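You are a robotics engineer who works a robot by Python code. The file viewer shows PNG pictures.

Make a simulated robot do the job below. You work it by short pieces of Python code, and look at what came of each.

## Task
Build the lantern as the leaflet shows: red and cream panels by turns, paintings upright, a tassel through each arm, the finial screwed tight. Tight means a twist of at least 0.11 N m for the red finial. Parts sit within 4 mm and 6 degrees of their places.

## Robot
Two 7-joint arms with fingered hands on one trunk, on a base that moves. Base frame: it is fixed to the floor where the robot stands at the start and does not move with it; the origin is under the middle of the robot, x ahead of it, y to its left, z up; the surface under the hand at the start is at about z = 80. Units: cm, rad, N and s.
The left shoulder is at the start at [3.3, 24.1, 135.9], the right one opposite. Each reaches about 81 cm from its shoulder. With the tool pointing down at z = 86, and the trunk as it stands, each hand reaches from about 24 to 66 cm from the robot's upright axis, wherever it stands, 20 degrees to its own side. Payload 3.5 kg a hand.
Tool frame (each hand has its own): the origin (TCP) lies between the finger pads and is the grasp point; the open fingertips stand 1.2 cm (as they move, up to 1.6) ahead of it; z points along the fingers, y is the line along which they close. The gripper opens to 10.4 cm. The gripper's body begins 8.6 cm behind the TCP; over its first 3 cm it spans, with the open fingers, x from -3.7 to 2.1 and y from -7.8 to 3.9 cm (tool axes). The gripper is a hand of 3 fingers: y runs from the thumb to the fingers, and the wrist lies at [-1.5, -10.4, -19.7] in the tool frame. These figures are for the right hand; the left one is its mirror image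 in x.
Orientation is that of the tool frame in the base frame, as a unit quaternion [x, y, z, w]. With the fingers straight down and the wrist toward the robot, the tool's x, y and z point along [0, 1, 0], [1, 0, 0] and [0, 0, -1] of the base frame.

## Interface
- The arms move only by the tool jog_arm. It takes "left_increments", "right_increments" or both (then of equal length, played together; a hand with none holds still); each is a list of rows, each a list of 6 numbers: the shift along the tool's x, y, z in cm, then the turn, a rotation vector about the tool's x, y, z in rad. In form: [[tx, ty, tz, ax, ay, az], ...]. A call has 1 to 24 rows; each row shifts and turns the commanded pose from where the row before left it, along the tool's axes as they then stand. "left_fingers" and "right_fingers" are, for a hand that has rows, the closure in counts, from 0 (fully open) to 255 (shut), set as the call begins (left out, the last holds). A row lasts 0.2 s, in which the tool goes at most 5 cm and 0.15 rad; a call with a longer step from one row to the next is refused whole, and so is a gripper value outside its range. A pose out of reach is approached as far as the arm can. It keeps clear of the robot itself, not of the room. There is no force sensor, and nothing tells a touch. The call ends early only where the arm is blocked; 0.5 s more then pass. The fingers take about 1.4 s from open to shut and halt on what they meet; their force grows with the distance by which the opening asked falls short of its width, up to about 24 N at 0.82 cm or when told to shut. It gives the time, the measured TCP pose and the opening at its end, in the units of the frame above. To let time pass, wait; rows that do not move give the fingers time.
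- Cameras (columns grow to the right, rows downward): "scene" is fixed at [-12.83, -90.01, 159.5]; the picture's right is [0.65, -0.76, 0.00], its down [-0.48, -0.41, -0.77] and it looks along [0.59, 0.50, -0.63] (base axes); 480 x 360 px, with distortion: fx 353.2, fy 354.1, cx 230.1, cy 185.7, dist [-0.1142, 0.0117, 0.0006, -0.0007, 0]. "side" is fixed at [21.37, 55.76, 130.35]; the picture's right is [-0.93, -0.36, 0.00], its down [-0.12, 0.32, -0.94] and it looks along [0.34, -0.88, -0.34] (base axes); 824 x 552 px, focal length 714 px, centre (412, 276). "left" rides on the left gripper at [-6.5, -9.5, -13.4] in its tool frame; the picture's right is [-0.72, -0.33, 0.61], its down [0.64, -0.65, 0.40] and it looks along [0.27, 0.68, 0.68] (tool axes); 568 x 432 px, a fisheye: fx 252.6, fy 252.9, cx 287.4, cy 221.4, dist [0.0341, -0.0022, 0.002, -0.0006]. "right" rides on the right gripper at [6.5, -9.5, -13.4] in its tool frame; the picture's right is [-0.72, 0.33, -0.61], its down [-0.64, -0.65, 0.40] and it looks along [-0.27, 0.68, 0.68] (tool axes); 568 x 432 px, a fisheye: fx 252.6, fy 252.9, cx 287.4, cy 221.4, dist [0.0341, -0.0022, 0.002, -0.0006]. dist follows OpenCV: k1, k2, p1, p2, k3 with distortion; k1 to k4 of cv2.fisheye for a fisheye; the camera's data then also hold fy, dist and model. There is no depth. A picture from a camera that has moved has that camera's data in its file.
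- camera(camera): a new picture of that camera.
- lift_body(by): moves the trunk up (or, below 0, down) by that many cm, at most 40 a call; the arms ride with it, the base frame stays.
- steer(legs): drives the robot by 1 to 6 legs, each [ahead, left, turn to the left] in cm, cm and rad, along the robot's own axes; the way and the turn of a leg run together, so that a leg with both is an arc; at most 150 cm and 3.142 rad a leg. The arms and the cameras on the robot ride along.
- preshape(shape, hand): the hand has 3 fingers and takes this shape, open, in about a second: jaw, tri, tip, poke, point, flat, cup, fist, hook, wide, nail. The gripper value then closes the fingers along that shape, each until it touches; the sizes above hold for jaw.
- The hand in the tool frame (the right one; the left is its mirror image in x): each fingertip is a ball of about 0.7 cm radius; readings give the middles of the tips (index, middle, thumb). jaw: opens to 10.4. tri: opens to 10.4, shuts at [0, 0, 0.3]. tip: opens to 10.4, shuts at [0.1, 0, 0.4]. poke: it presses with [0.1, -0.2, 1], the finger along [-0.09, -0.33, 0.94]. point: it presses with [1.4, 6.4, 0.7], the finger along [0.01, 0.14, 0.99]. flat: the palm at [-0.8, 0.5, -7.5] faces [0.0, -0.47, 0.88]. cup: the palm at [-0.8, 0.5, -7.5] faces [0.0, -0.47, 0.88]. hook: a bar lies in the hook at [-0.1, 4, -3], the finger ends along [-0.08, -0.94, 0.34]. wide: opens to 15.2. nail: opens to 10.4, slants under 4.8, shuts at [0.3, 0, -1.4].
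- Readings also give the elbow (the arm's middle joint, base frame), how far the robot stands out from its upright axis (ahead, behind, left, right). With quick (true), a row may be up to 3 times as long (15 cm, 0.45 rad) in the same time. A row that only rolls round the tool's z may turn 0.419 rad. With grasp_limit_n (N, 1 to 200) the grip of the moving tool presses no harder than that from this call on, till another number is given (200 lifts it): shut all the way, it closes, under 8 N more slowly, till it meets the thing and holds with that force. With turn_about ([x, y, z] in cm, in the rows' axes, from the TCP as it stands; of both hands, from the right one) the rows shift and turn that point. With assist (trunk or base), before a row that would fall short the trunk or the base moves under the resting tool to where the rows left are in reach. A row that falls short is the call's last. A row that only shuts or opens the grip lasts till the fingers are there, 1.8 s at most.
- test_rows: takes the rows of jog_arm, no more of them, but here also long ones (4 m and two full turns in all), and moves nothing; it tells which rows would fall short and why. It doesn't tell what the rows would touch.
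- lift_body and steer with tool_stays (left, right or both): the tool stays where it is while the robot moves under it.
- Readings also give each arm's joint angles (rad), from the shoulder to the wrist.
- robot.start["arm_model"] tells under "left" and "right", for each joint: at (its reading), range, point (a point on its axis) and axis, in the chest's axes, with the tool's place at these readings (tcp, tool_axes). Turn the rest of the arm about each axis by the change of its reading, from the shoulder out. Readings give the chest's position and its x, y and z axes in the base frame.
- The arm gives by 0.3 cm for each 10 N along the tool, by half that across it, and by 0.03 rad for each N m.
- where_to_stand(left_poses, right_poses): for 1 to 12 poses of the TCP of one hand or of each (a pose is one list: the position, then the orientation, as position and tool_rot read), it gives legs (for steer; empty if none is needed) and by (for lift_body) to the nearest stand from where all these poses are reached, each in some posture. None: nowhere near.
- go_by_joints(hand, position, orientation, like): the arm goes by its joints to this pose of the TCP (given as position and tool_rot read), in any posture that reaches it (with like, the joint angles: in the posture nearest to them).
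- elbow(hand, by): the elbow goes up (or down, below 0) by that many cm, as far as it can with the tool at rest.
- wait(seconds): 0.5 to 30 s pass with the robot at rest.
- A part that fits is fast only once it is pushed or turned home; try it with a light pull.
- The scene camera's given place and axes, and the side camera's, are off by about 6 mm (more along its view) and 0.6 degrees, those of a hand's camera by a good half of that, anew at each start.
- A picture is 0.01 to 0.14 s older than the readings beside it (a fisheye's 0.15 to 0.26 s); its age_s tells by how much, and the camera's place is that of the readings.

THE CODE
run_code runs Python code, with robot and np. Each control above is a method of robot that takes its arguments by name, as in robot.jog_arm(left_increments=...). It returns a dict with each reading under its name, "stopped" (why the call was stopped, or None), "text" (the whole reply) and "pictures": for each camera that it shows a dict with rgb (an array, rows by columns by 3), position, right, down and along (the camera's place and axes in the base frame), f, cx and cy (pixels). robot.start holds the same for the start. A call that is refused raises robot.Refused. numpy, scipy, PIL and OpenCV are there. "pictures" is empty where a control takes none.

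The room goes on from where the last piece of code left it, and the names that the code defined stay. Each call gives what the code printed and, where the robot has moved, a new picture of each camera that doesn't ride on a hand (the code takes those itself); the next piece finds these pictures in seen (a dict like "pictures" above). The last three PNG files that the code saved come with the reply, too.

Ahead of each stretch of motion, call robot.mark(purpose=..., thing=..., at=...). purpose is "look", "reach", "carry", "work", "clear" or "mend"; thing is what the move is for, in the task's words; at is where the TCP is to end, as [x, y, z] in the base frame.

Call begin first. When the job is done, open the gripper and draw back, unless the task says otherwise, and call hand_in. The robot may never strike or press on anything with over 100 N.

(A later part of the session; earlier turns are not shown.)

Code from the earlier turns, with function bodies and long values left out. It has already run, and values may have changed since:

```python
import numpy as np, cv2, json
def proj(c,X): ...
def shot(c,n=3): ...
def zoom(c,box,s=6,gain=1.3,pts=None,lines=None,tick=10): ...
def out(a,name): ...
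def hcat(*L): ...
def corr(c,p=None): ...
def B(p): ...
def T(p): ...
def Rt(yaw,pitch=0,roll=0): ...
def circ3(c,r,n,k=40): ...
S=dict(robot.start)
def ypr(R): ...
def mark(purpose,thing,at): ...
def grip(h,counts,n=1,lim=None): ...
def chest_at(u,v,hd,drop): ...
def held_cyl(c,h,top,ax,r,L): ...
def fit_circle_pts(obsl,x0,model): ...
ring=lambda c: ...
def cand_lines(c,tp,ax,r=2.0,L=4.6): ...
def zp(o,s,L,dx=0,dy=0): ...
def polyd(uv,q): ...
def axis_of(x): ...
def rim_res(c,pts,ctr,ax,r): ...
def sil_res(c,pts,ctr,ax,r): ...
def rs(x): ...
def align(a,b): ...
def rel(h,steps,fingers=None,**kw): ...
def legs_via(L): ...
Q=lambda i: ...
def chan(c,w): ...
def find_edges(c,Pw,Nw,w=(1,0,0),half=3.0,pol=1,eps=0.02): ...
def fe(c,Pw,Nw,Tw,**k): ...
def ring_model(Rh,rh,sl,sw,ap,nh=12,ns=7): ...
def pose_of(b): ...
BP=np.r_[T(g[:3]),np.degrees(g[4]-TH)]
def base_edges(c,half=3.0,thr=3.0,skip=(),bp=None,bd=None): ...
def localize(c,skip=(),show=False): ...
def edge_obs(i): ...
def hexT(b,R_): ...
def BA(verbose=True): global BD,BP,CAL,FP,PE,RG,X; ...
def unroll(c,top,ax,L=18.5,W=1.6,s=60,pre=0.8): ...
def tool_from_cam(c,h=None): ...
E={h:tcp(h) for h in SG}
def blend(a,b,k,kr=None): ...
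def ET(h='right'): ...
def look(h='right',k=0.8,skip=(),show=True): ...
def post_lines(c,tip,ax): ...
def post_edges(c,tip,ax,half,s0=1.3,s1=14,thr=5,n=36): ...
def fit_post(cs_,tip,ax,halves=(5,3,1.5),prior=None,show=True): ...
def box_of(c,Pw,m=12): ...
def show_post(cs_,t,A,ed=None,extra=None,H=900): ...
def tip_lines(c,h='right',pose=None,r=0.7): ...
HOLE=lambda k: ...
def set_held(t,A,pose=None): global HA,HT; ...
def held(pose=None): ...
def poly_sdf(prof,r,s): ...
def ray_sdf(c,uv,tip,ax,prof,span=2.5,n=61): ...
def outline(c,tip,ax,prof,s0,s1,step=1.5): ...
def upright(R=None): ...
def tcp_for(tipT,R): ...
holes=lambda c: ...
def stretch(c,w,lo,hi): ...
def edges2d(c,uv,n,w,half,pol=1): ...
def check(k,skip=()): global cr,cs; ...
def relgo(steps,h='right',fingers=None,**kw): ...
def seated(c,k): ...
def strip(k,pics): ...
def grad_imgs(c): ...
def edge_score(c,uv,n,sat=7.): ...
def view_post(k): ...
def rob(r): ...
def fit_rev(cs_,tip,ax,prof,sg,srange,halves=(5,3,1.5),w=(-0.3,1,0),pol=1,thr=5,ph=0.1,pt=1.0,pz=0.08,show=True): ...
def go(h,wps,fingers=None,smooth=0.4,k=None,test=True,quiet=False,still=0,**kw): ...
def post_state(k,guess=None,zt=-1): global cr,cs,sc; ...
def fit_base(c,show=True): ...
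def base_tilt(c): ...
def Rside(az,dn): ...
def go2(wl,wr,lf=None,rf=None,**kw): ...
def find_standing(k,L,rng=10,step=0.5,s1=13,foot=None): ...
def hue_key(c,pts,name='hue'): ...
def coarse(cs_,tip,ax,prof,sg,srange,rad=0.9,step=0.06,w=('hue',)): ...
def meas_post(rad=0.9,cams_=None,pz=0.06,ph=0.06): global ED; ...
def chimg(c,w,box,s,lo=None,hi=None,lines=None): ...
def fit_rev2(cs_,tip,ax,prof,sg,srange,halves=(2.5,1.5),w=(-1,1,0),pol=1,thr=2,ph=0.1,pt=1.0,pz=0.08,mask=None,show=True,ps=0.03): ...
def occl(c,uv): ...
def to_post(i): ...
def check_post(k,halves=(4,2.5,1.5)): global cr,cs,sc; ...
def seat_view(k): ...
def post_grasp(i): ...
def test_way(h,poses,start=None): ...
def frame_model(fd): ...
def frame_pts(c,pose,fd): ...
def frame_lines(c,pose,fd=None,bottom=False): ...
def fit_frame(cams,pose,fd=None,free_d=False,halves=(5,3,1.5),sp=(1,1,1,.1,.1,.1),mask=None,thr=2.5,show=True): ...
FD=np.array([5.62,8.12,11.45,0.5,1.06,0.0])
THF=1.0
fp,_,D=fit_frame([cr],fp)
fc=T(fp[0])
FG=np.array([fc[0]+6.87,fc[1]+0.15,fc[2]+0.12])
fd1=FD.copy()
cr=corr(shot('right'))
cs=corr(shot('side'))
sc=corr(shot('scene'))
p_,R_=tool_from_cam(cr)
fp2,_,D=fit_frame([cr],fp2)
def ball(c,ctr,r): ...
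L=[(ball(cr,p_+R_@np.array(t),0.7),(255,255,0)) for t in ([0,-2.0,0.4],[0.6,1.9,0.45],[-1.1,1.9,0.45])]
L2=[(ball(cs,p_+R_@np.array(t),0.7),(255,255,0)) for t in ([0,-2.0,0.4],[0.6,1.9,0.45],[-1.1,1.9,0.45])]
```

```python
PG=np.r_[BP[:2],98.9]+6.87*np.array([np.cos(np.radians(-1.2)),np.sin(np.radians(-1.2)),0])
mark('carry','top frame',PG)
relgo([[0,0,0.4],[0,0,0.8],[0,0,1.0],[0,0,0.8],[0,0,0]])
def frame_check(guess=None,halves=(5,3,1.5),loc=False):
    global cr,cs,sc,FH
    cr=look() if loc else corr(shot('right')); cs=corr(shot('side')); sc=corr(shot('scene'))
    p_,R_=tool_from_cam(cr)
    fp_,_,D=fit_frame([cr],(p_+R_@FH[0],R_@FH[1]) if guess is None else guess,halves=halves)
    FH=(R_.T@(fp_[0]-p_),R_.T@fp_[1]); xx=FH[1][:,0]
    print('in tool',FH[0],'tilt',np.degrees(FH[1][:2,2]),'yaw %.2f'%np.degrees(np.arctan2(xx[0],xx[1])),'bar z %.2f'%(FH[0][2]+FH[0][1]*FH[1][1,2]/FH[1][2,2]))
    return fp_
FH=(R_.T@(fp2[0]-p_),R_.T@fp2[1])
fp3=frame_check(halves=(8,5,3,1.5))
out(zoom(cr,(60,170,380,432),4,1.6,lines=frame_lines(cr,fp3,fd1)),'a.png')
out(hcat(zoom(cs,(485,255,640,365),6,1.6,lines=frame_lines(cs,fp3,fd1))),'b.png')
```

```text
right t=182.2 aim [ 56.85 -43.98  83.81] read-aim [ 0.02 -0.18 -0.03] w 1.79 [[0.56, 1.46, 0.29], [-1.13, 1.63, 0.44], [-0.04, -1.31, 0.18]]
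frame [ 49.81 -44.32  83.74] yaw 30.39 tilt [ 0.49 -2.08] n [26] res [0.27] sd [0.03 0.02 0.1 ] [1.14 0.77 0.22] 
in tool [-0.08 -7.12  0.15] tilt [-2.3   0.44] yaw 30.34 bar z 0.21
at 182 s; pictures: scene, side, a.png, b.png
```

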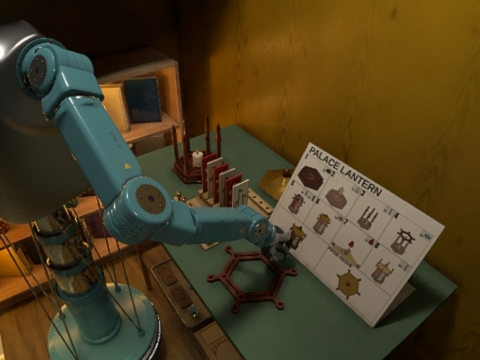

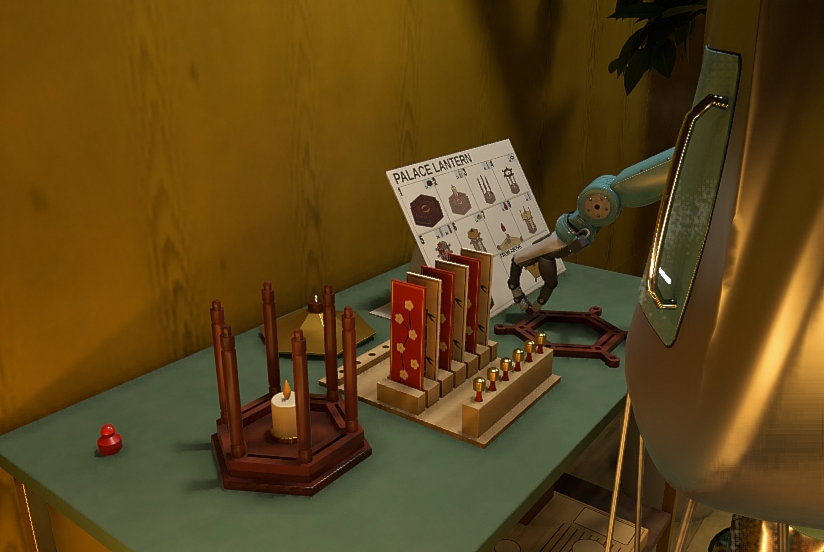

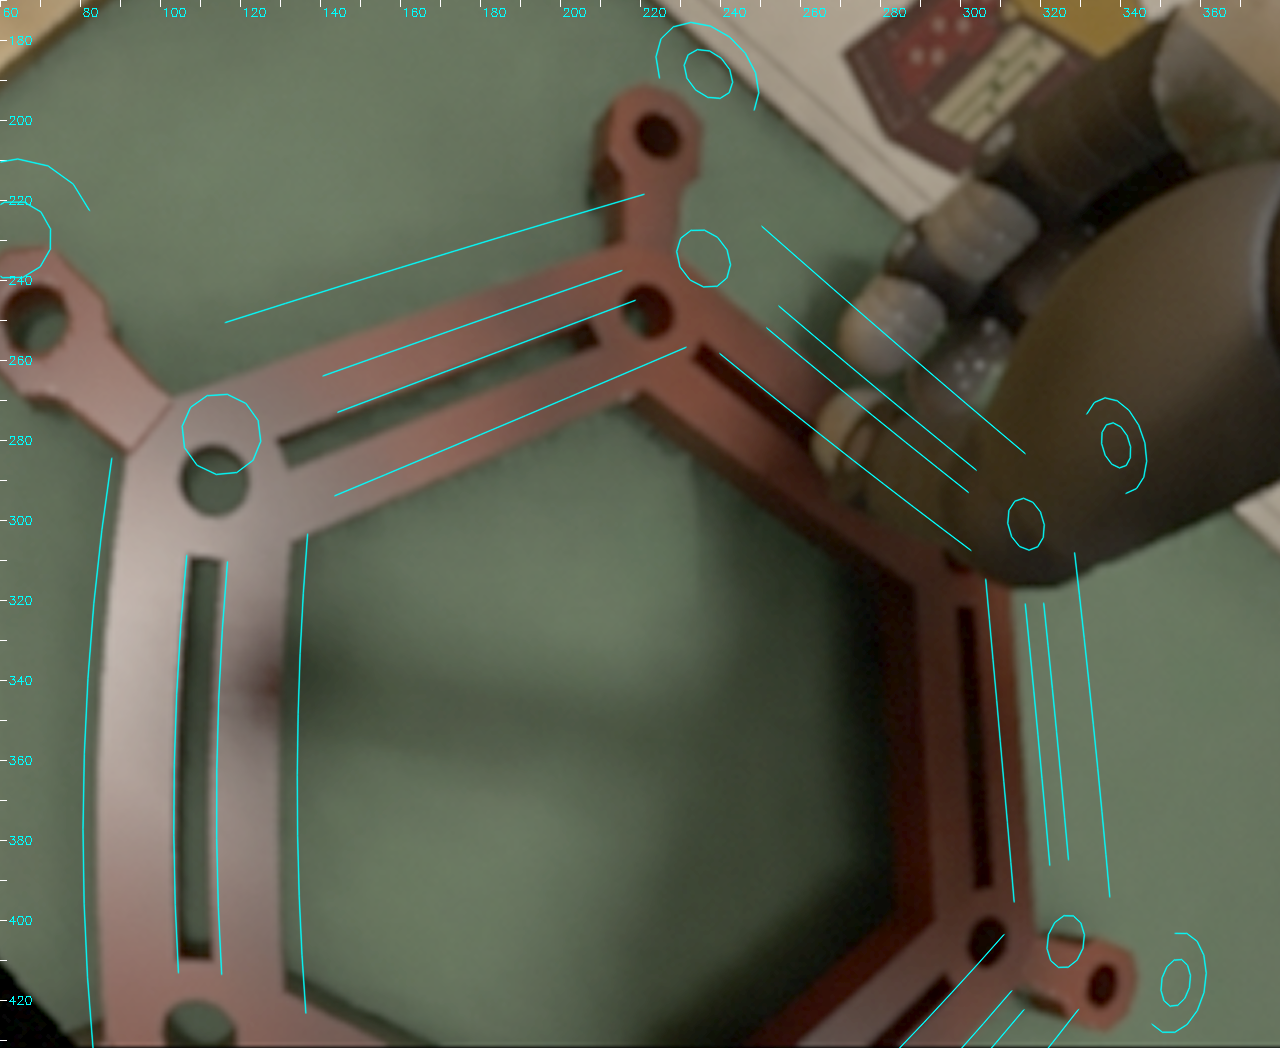

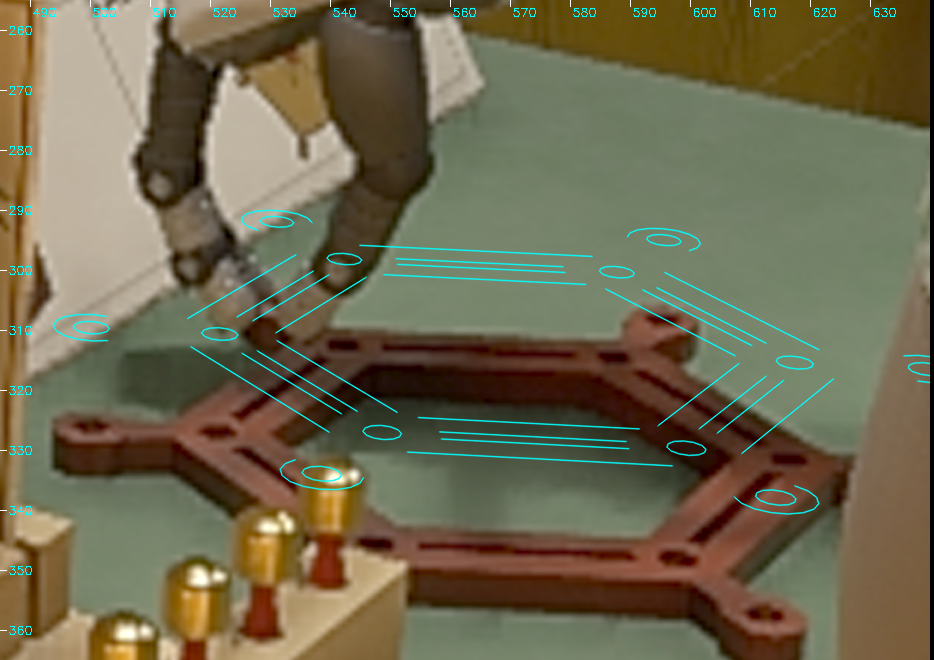

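```python
cr=corr(shot('right')); cs=corr(shot('side')); sc=corr(shot('scene'))
fp3,_,D=fit_frame([cr],(fp2[0]+B([-0.45,0,0]),fp2[1]),halves=(5,3,1.5))
p_,R_=tool_from_cam(cr); print(T(p_),ypr(R_),T(E['right'][0]),ypr(E['right'][1]))
out(zoom(cr,(60,170,380,432),3,1.6,lines=frame_lines(cr,fp3,fd1)),'a.png')
L2=[(ball(cs,p_+R_@np.array(t),0.7),(255,255,0)) for t in S['right_fingertips']]
L=[(ball(cr,p_+R_@np.array(t),0.7),(255,255,0)) for t in S['right_fingertips']]
out(hcat(zoom(cs,(500,270,565,335),12,1.8,lines=L2),zoom(cr,(245,205,335,315),7,2.2,lines=L)),'b.png')
```

```text
frame [ 49.63 -44.37  81.43] yaw 30.00 tilt [-1.93 -0.06] n [193] res [0.2] sd [0.01 0.01 0.02] [0.18 0.22 0.06] 
[ 56.92 -44.23  83.89] [ 0.05 -0.05 -0.22] [ 56.85 -43.98  83.81] [-0.07  0.    0.  ]
at 182 s; pictures: a.png, b.png
```

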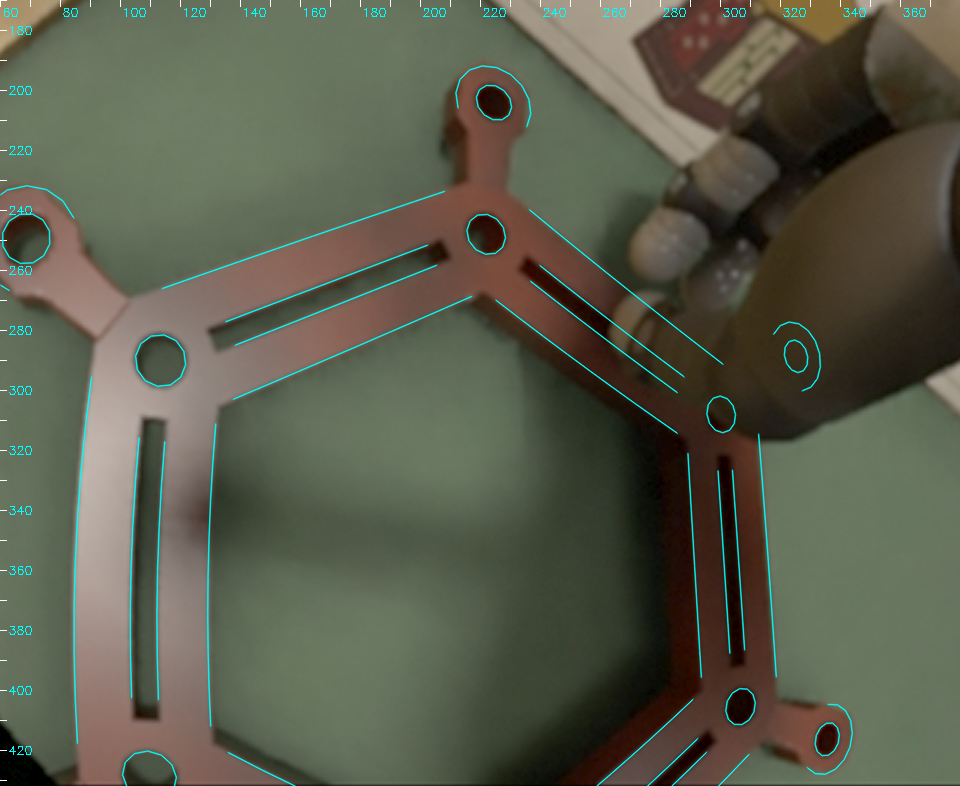

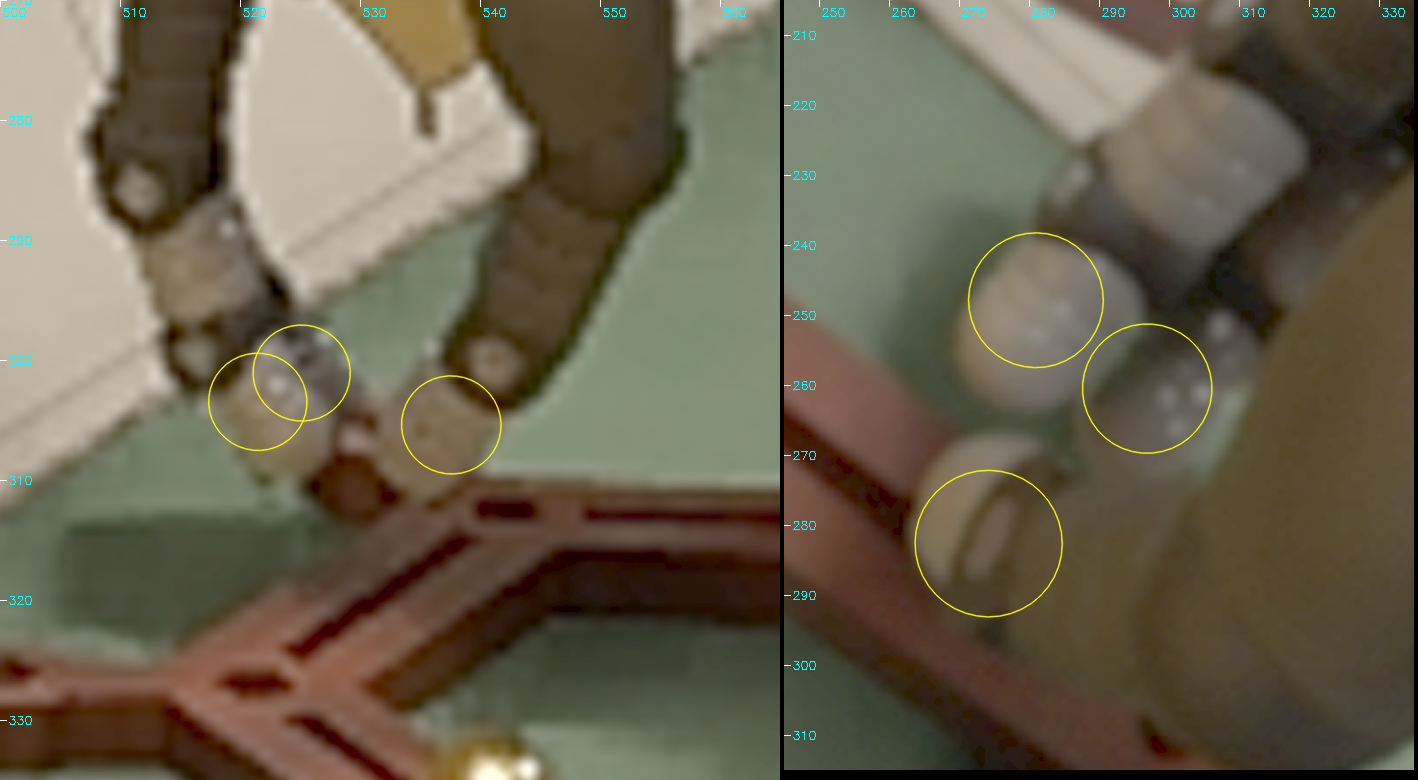

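```python
fc=np.array([49.65,-44.3,80.86])
def frame_tcp(fc,yaw,dz): 
    R=Rt(yaw,0.8); return fc-T(R@np.array([-0.12,0.2,0]))+[0,0,dz],R
g,R=frame_tcp(fc,31,0.1)
print(test_way('right',[(g+[0,0,3],R),(g,R),(g+[0,0,22],R),(np.r_[BP[:2],103],Rt(29.8)),(np.r_[BP[:2],99],Rt(29.8))]))
mark('mend','top frame',g)
go('right',[(g+[0,0,2.6],R,2.2)],fingers=83,still=1)
cr=corr(shot('right')); cs=corr(shot('side')); sc=corr(shot('scene'))
fp3,_,D=fit_frame([cr],(B(fc),fp2[1]),halves=(6,3,1.5))
p_,R_=tool_from_cam(cr); print(T(p_),ypr(R_),S['right_fingertips'])
out(zoom(cr,(100,120,450,432),3,1.6,lines=frame_lines(cr,fp3,fd1)),'a.png')
L2=[(ball(cs,p_+R_@np.array(t),0.7),(255,255,0)) for t in S['right_fingertips']]
out(hcat(zoom(cs,(490,260,640,370),7,1.8,lines=L2)),'b.png')
```

```text
every row is in reach
right fingertips at the last pose, as now bent (base frame): [[64.3, -8.5, 98.5], [64.9, -10.1, 98.4], [61.9, -9.8, 98.6]]
right t=184.0 aim [ 49.42 -44.3   83.56] read-aim [ 0.01 -0.26 -0.05] [-0.39 -0.19 -0.  ] w 7.16 q [-0.68  0.85  0.33  1.29  1.9  -0.59 -1.27] elb [ 19.02 -44.69 119.61]
frame [ 49.77 -44.47  80.98] yaw 30.76 tilt [-0.09 -0.  ] n [309] res [0.22] sd [0.01 0.01 0.01] [0.11 0.12 0.06] 
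[ 49.49 -44.53  83.56] [31.06  0.88 -0.44] [[0.56, 4.19, 0.45], [-1.17, 4.23, 0.36], [0.09, -4.3, 0.34]]
at 184 s; pictures: scene, side, a.png, b.png
```

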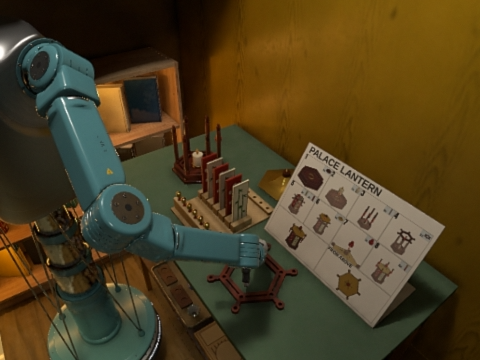

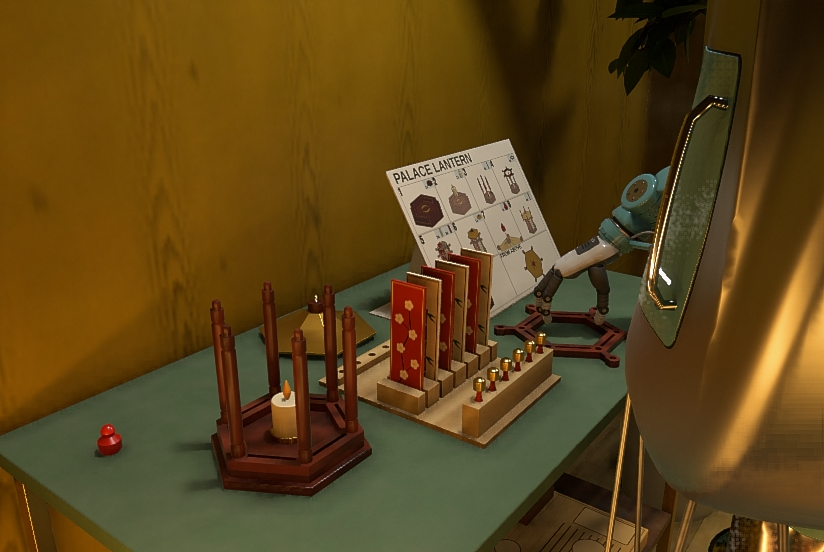

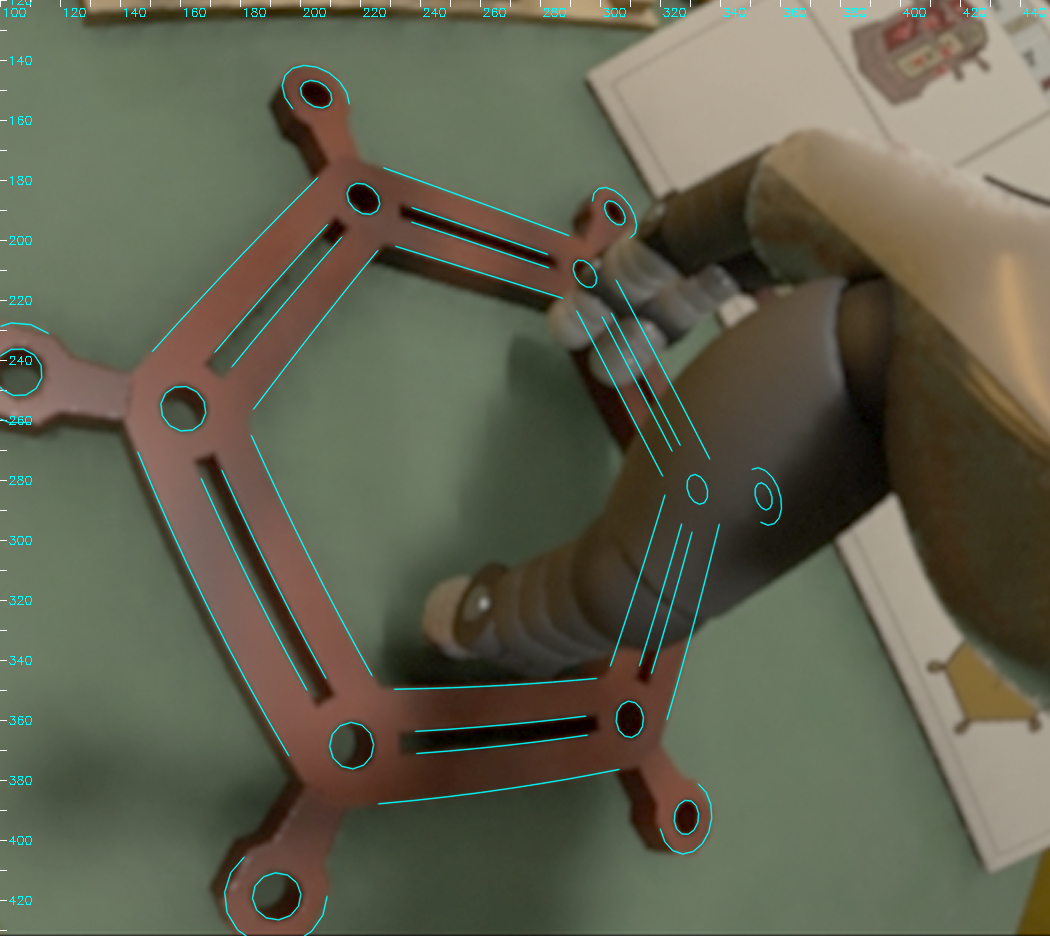

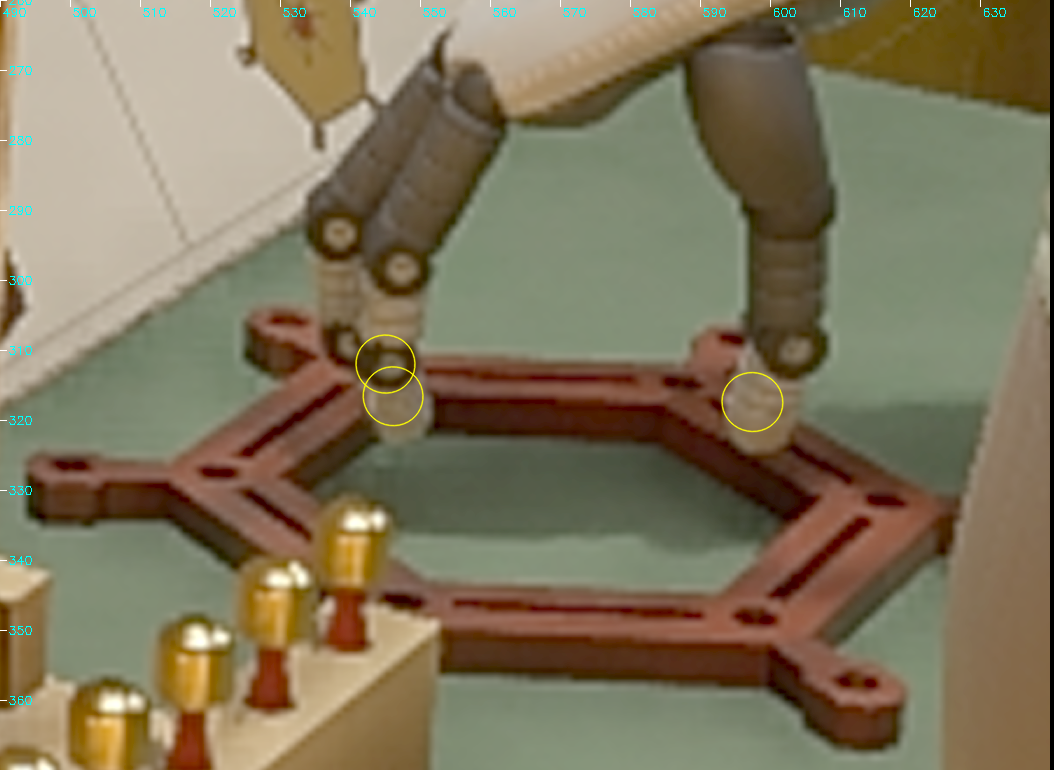

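```python
relgo([[0.05,0.03,-1.1],[0,0,-0.9],[0,0,-0.4]])
grip('right',12,2)
FH=(np.array([-0.12,0.2,0.2]),R_.T@fp3[1])
fp4=frame_check(halves=(6,3,1.5))
out(zoom(cr,(100,120,450,432),3,1.8,lines=frame_lines(cr,fp4,fd1)),'a.png')
out(hcat(zoom(cs,(490,270,640,370),8,1.8)),'b.png')
```

```text
right t=184.8 aim [ 49.5  -44.3   81.13] read-aim [-0.09  0.04  0.11] w 7.15 [[0.56, 4.19, 0.45], [-1.17, 4.23, 0.36], [0.09, -4.3, 0.34]]
right t=186.5 width 9.33 [[0.55, 5.43, 0.42], [-1.02, 5.72, 0.42], [0.06, -5.59, 0.14]]
frame [ 49.8  -44.58  80.89] yaw 28.17 tilt [ 0.11 -0.11] n [273] res [0.24] sd [0.01 0.01 0.01] [0.1  0.12 0.07] 
in tool [-0.38  0.25  0.23] tilt [-0.54  0.6 ] yaw -2.96 bar z 0.23
at 187 s; pictures: scene, side, a.png, b.png
```

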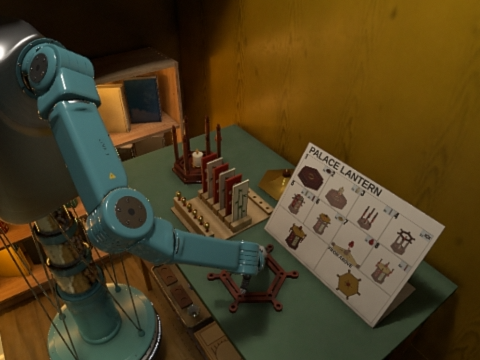

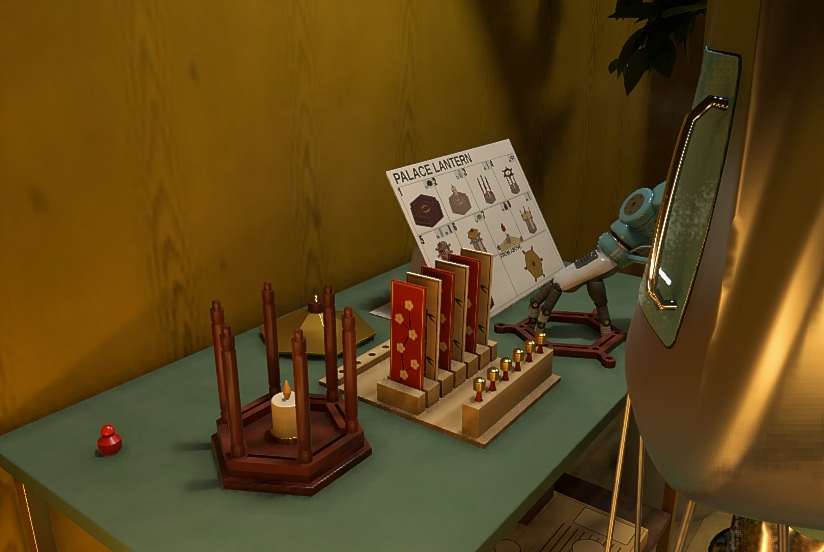

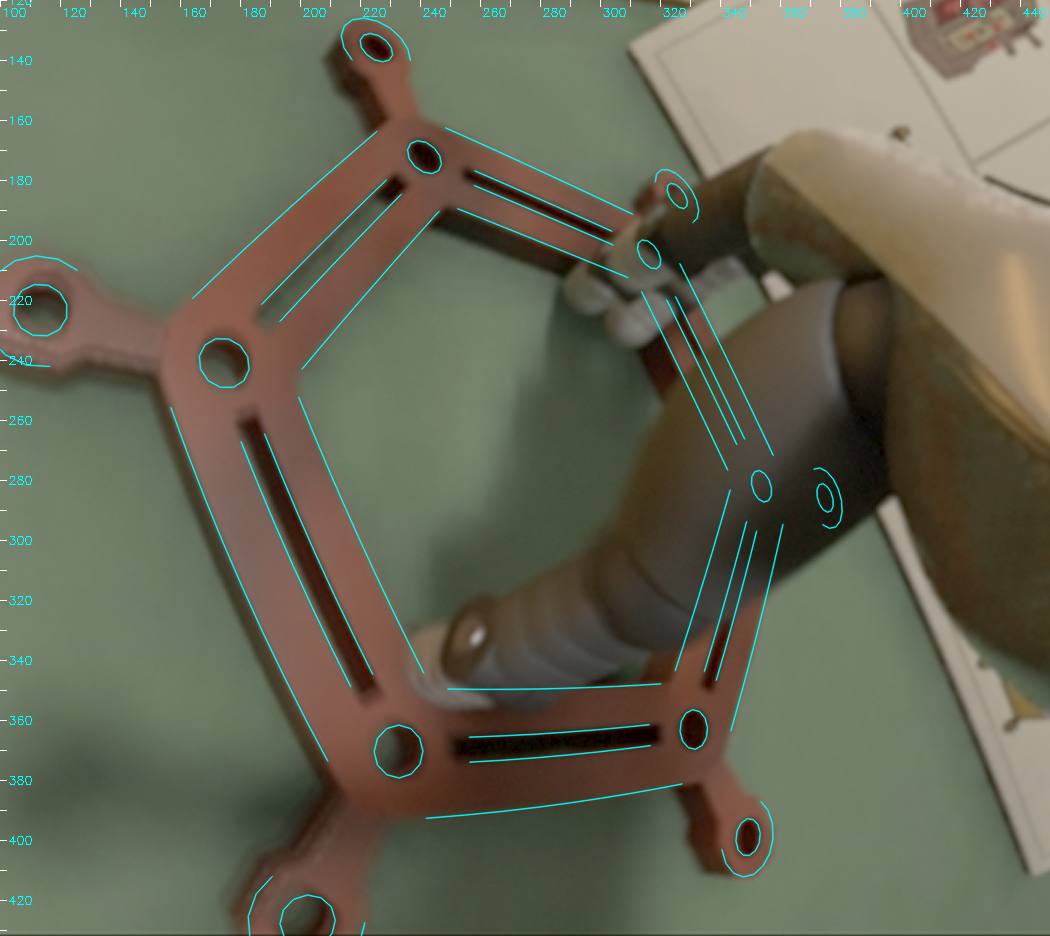

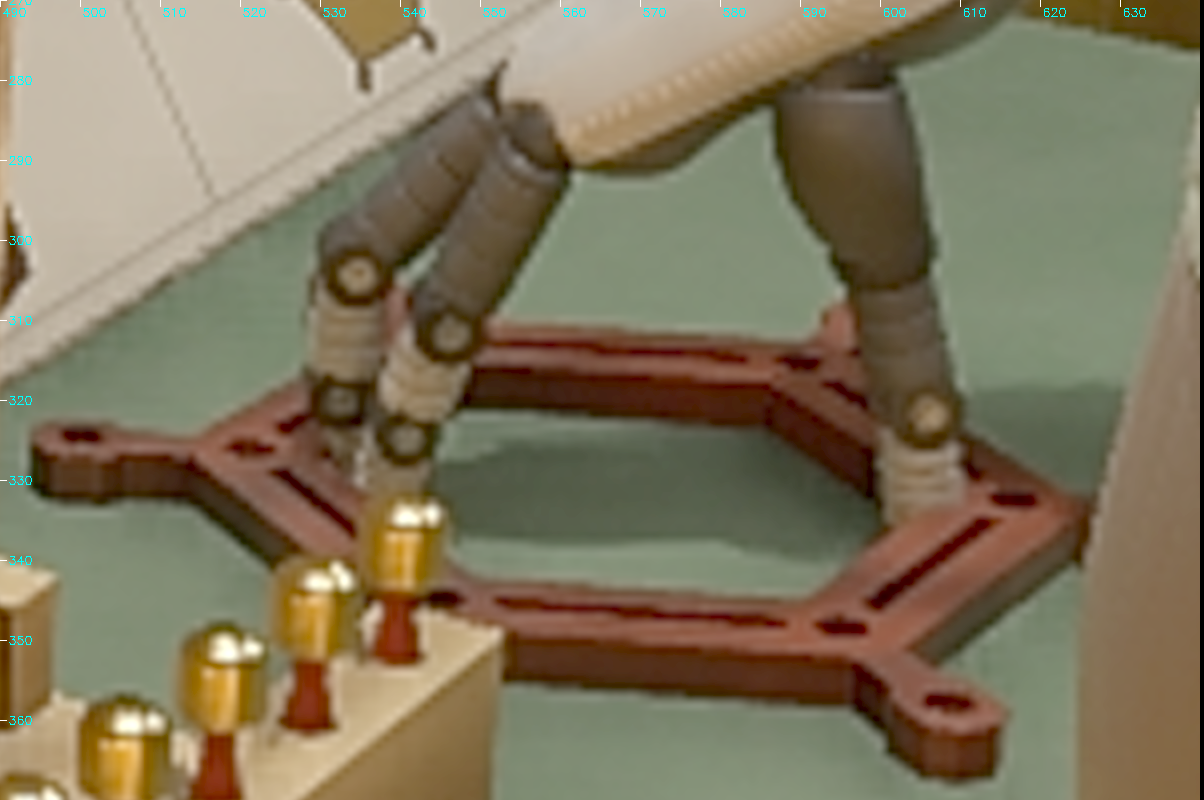

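```python
mark('carry','top frame',np.r_[BP[:2],99.2])
relgo([[0,0,0.3],[0,0,0.6],[0,0,0.6],[0,0,0],[0,0,0]])
fp4=frame_check(halves=(8,5,3,1.5))
out(zoom(cr,(100,120,450,432),3,1.8,lines=frame_lines(cr,fp4,fd1)),'a.png')
out(hcat(zoom(cs,(490,270,640,370),8,1.8,lines=frame_lines(cs,fp4,fd1))),'b.png')
```

```text
right t=188.3 aim [ 49.5  -44.3   82.63] read-aim [-0.06 -0.19  0.04] w 9.28 [[0.7, 5.51, 0.27], [-1.07, 5.75, 0.38], [0.29, -5.42, 0.09]]
frame [ 50.04 -44.53  82.3 ] yaw 26.33 tilt [ 2.37 -2.19] n [265] res [0.22] sd [0.01 0.01 0.01] [0.1  0.11 0.06] 
in tool [-0.36  0.34  0.27] tilt [-3.41  1.65] yaw -4.68 bar z 0.26
at 190 s; pictures: scene, side, a.png, b.png
```

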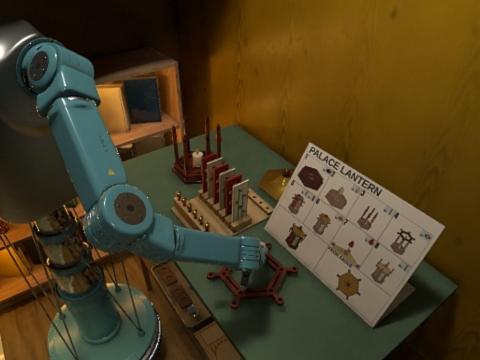

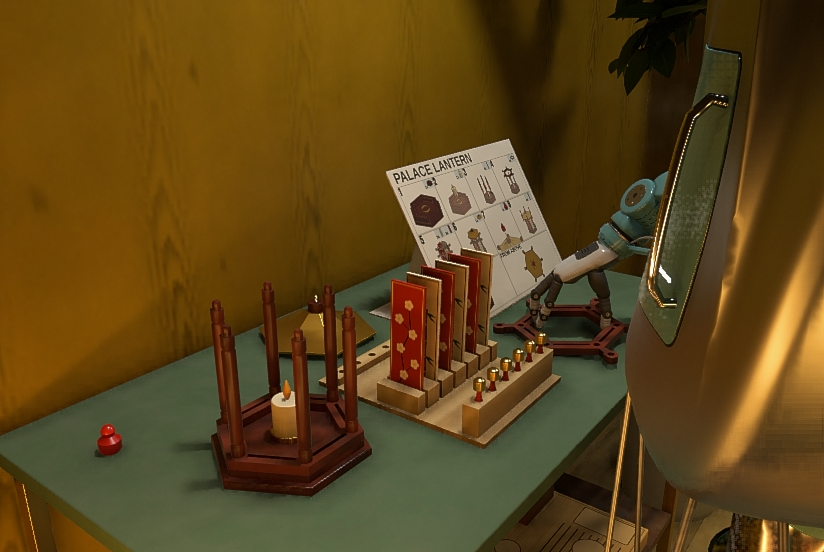

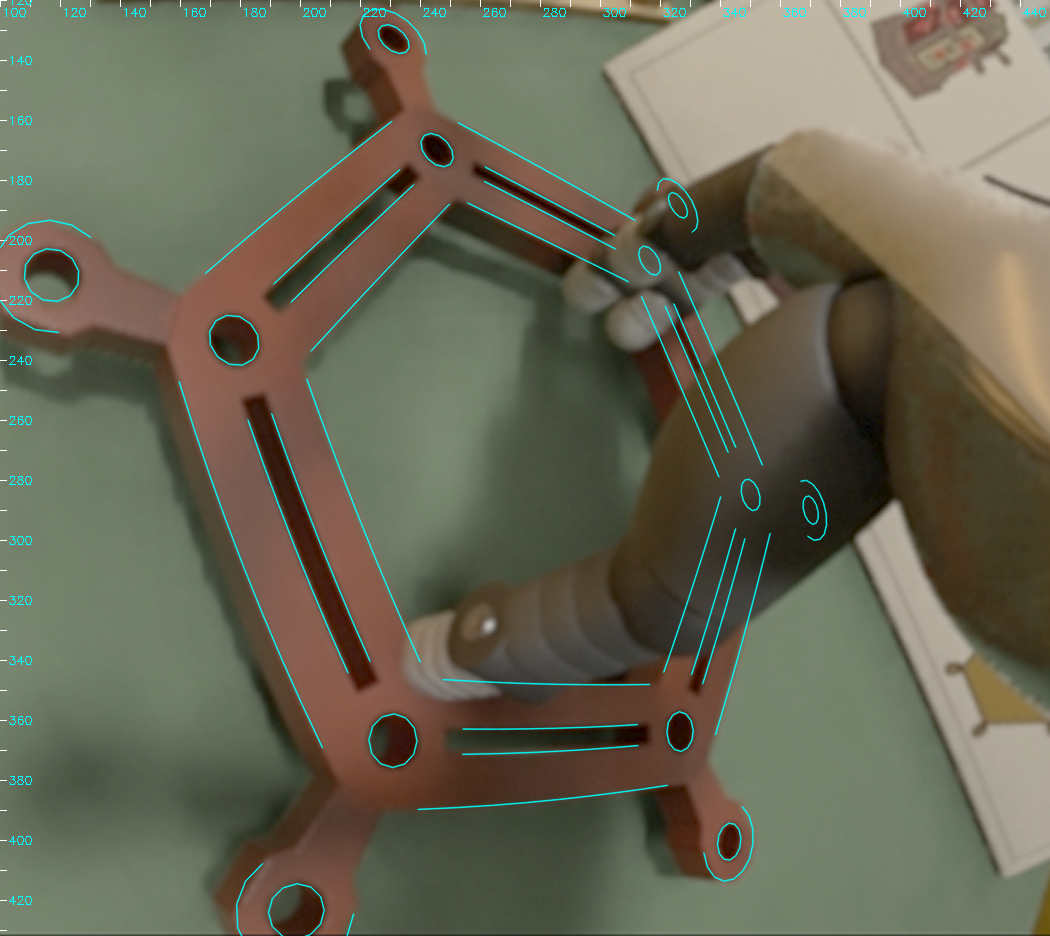

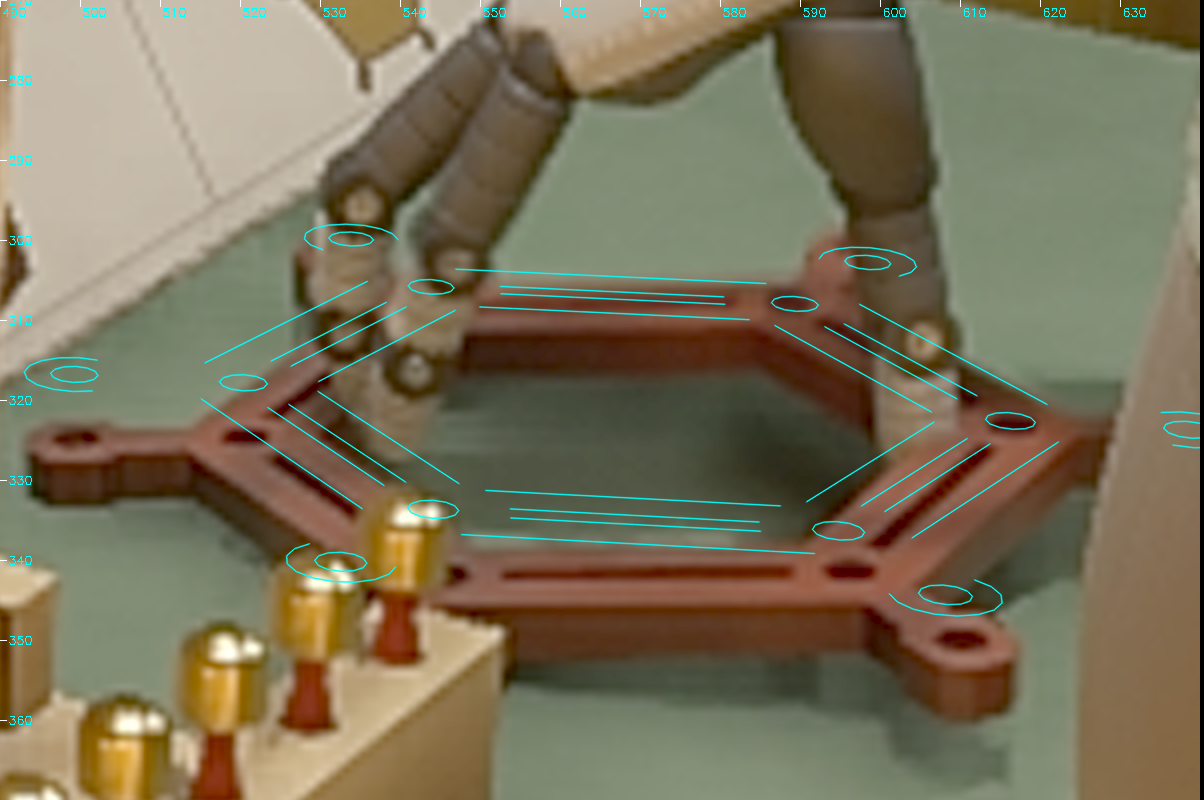

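```python
cr=corr(shot('right',1)); cs=corr(shot('side',1)); sc=corr(shot('scene',1))
out(zoom(cr,(100,120,450,432),3,1.8,lines=frame_lines(cr,fp4,fd1)),'a.png')
out(hcat(zoom(cs,(490,270,640,370),8,1.8)),'b.png')
```

```text
at 192 s; pictures: a.png, b.png
```

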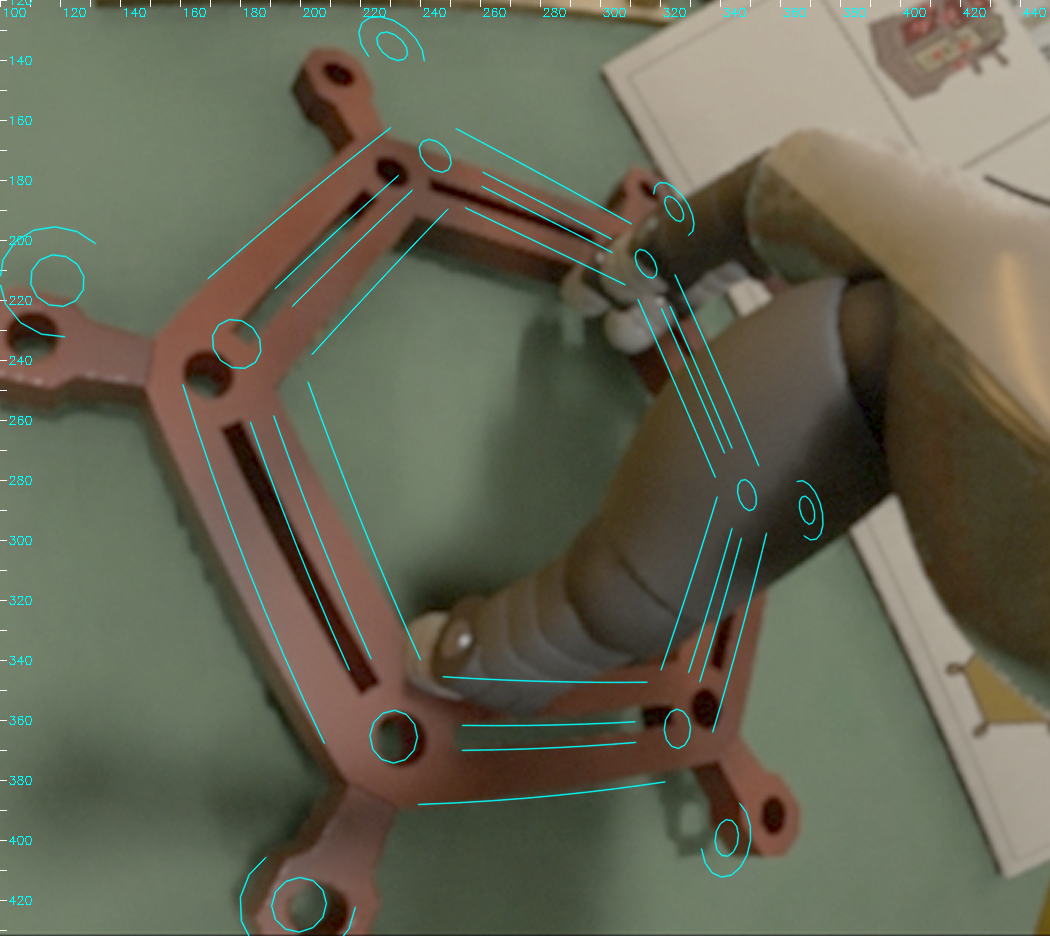

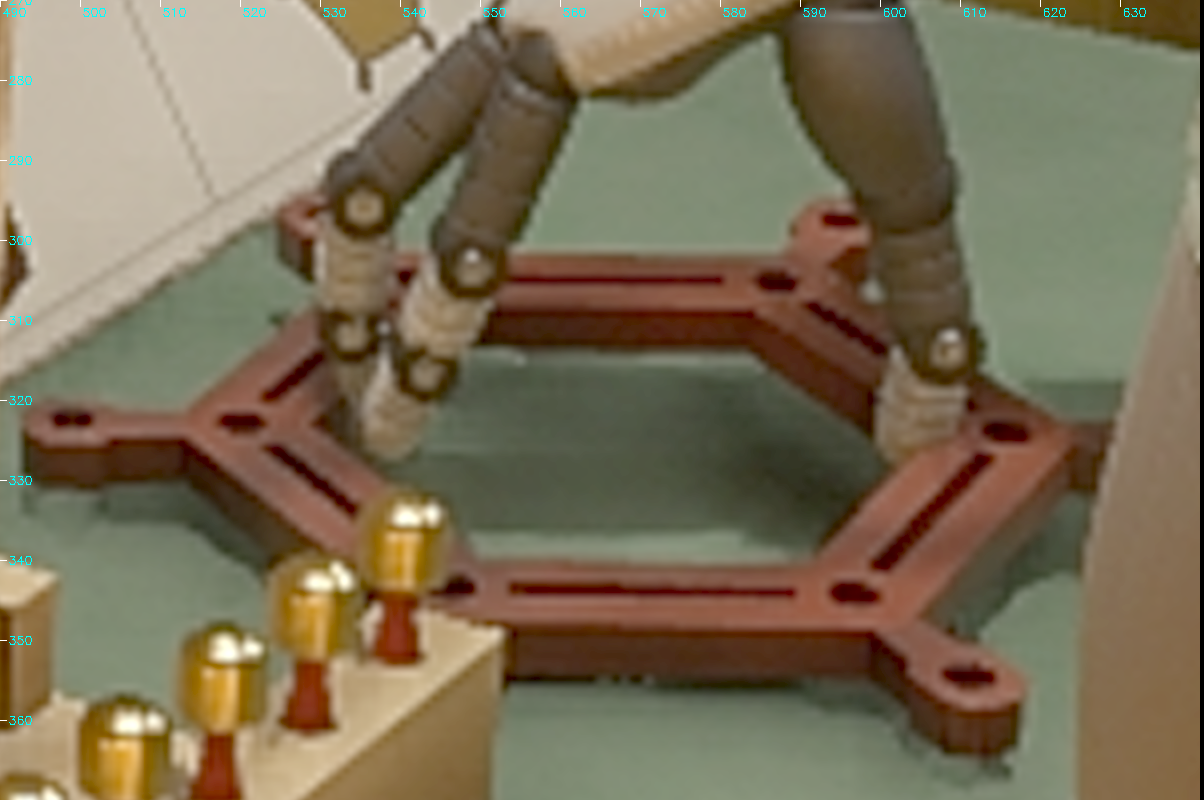

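```python
mark('mend','top frame',[39.3,-44.3,81.25])
relgo([[0,0,-0.7],[0,0,-0.7]])
grip('right',33,1)
p=T(E['right'][0])
print(test_way('right',[(np.array([39.3,-44.3,81.25]),Rt(2,0.8)),(np.array([39.3,-44.3,84]),Rt(2,0.8)),(np.array([30.3,-44.3,84]),Rt(0)),(np.array([30.3,-44.3,80.6]),Rt(0)),(np.array([30.3,-44.3,90]),Rt(0)),(np.array([38,-42,103]),Rt(0)),(np.array([55.4,2.8,103]),Rt(28.8)),(np.array([55.4,2.8,98.5]),Rt(28.8))]))
FH=(np.array([-0.3,0.2,0.3]),R_.T@fp3[1])
fp4=frame_check(halves=(8,5,3,1.5))
edge=lambda c:[(proj(c,B(np.c_[np.full(30,35.5),np.linspace(-60,-20,30),np.full(30,79.87)])),(255,255,0))]
out(zoom(cr,(0,100,450,432),2,1.8,lines=frame_lines(cr,fp4,fd1)+edge(cr)),'a.png')
out(hcat(zoom(sc,(150,200,320,340),6,1.8,lines=frame_lines(sc,fp4,fd1)+edge(sc))),'b.png')
```

```text
right t=192.9 aim [ 49.5  -44.3   81.23] read-aim [-0.18  0.11  0.15] w 8.96 [[0.59, 5.53, 0.33], [-1.03, 5.54, 0.33], [0.33, -5.24, 0.23]]
right t=193.6 width 9.59 [[0.49, 5.17, 0.43], [-1.06, 5.52, 0.4], [0.05, -4.71, 0.47]]
right hand would fall short: row 7, 8 (row 7: joint 4 at its end (1 is at the shoulder); short by 39.4 cm and 0.401 rad; another posture of the arm reaches the last pose; with assist the robot looks for a place from which the rows are in reach)
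right fingertips at the last pose, as now bent (base frame): [[59.0, -9.8, 97.9], [59.7, -11.4, 97.9], [49.9, -12.7, 97.9]]
frame [ 50.33 -43.57  80.87] yaw 35.11 tilt [-0.13  0.11] n [289] res [0.26] sd [0.01 0.01 0.01] [0.1  0.1  0.06] 
in tool [0.22 1.12 0.35] tilt [-0.18  0.55] yaw 4.13 bar z 0.34
at 194 s; pictures: scene, side, a.png, b.png
```

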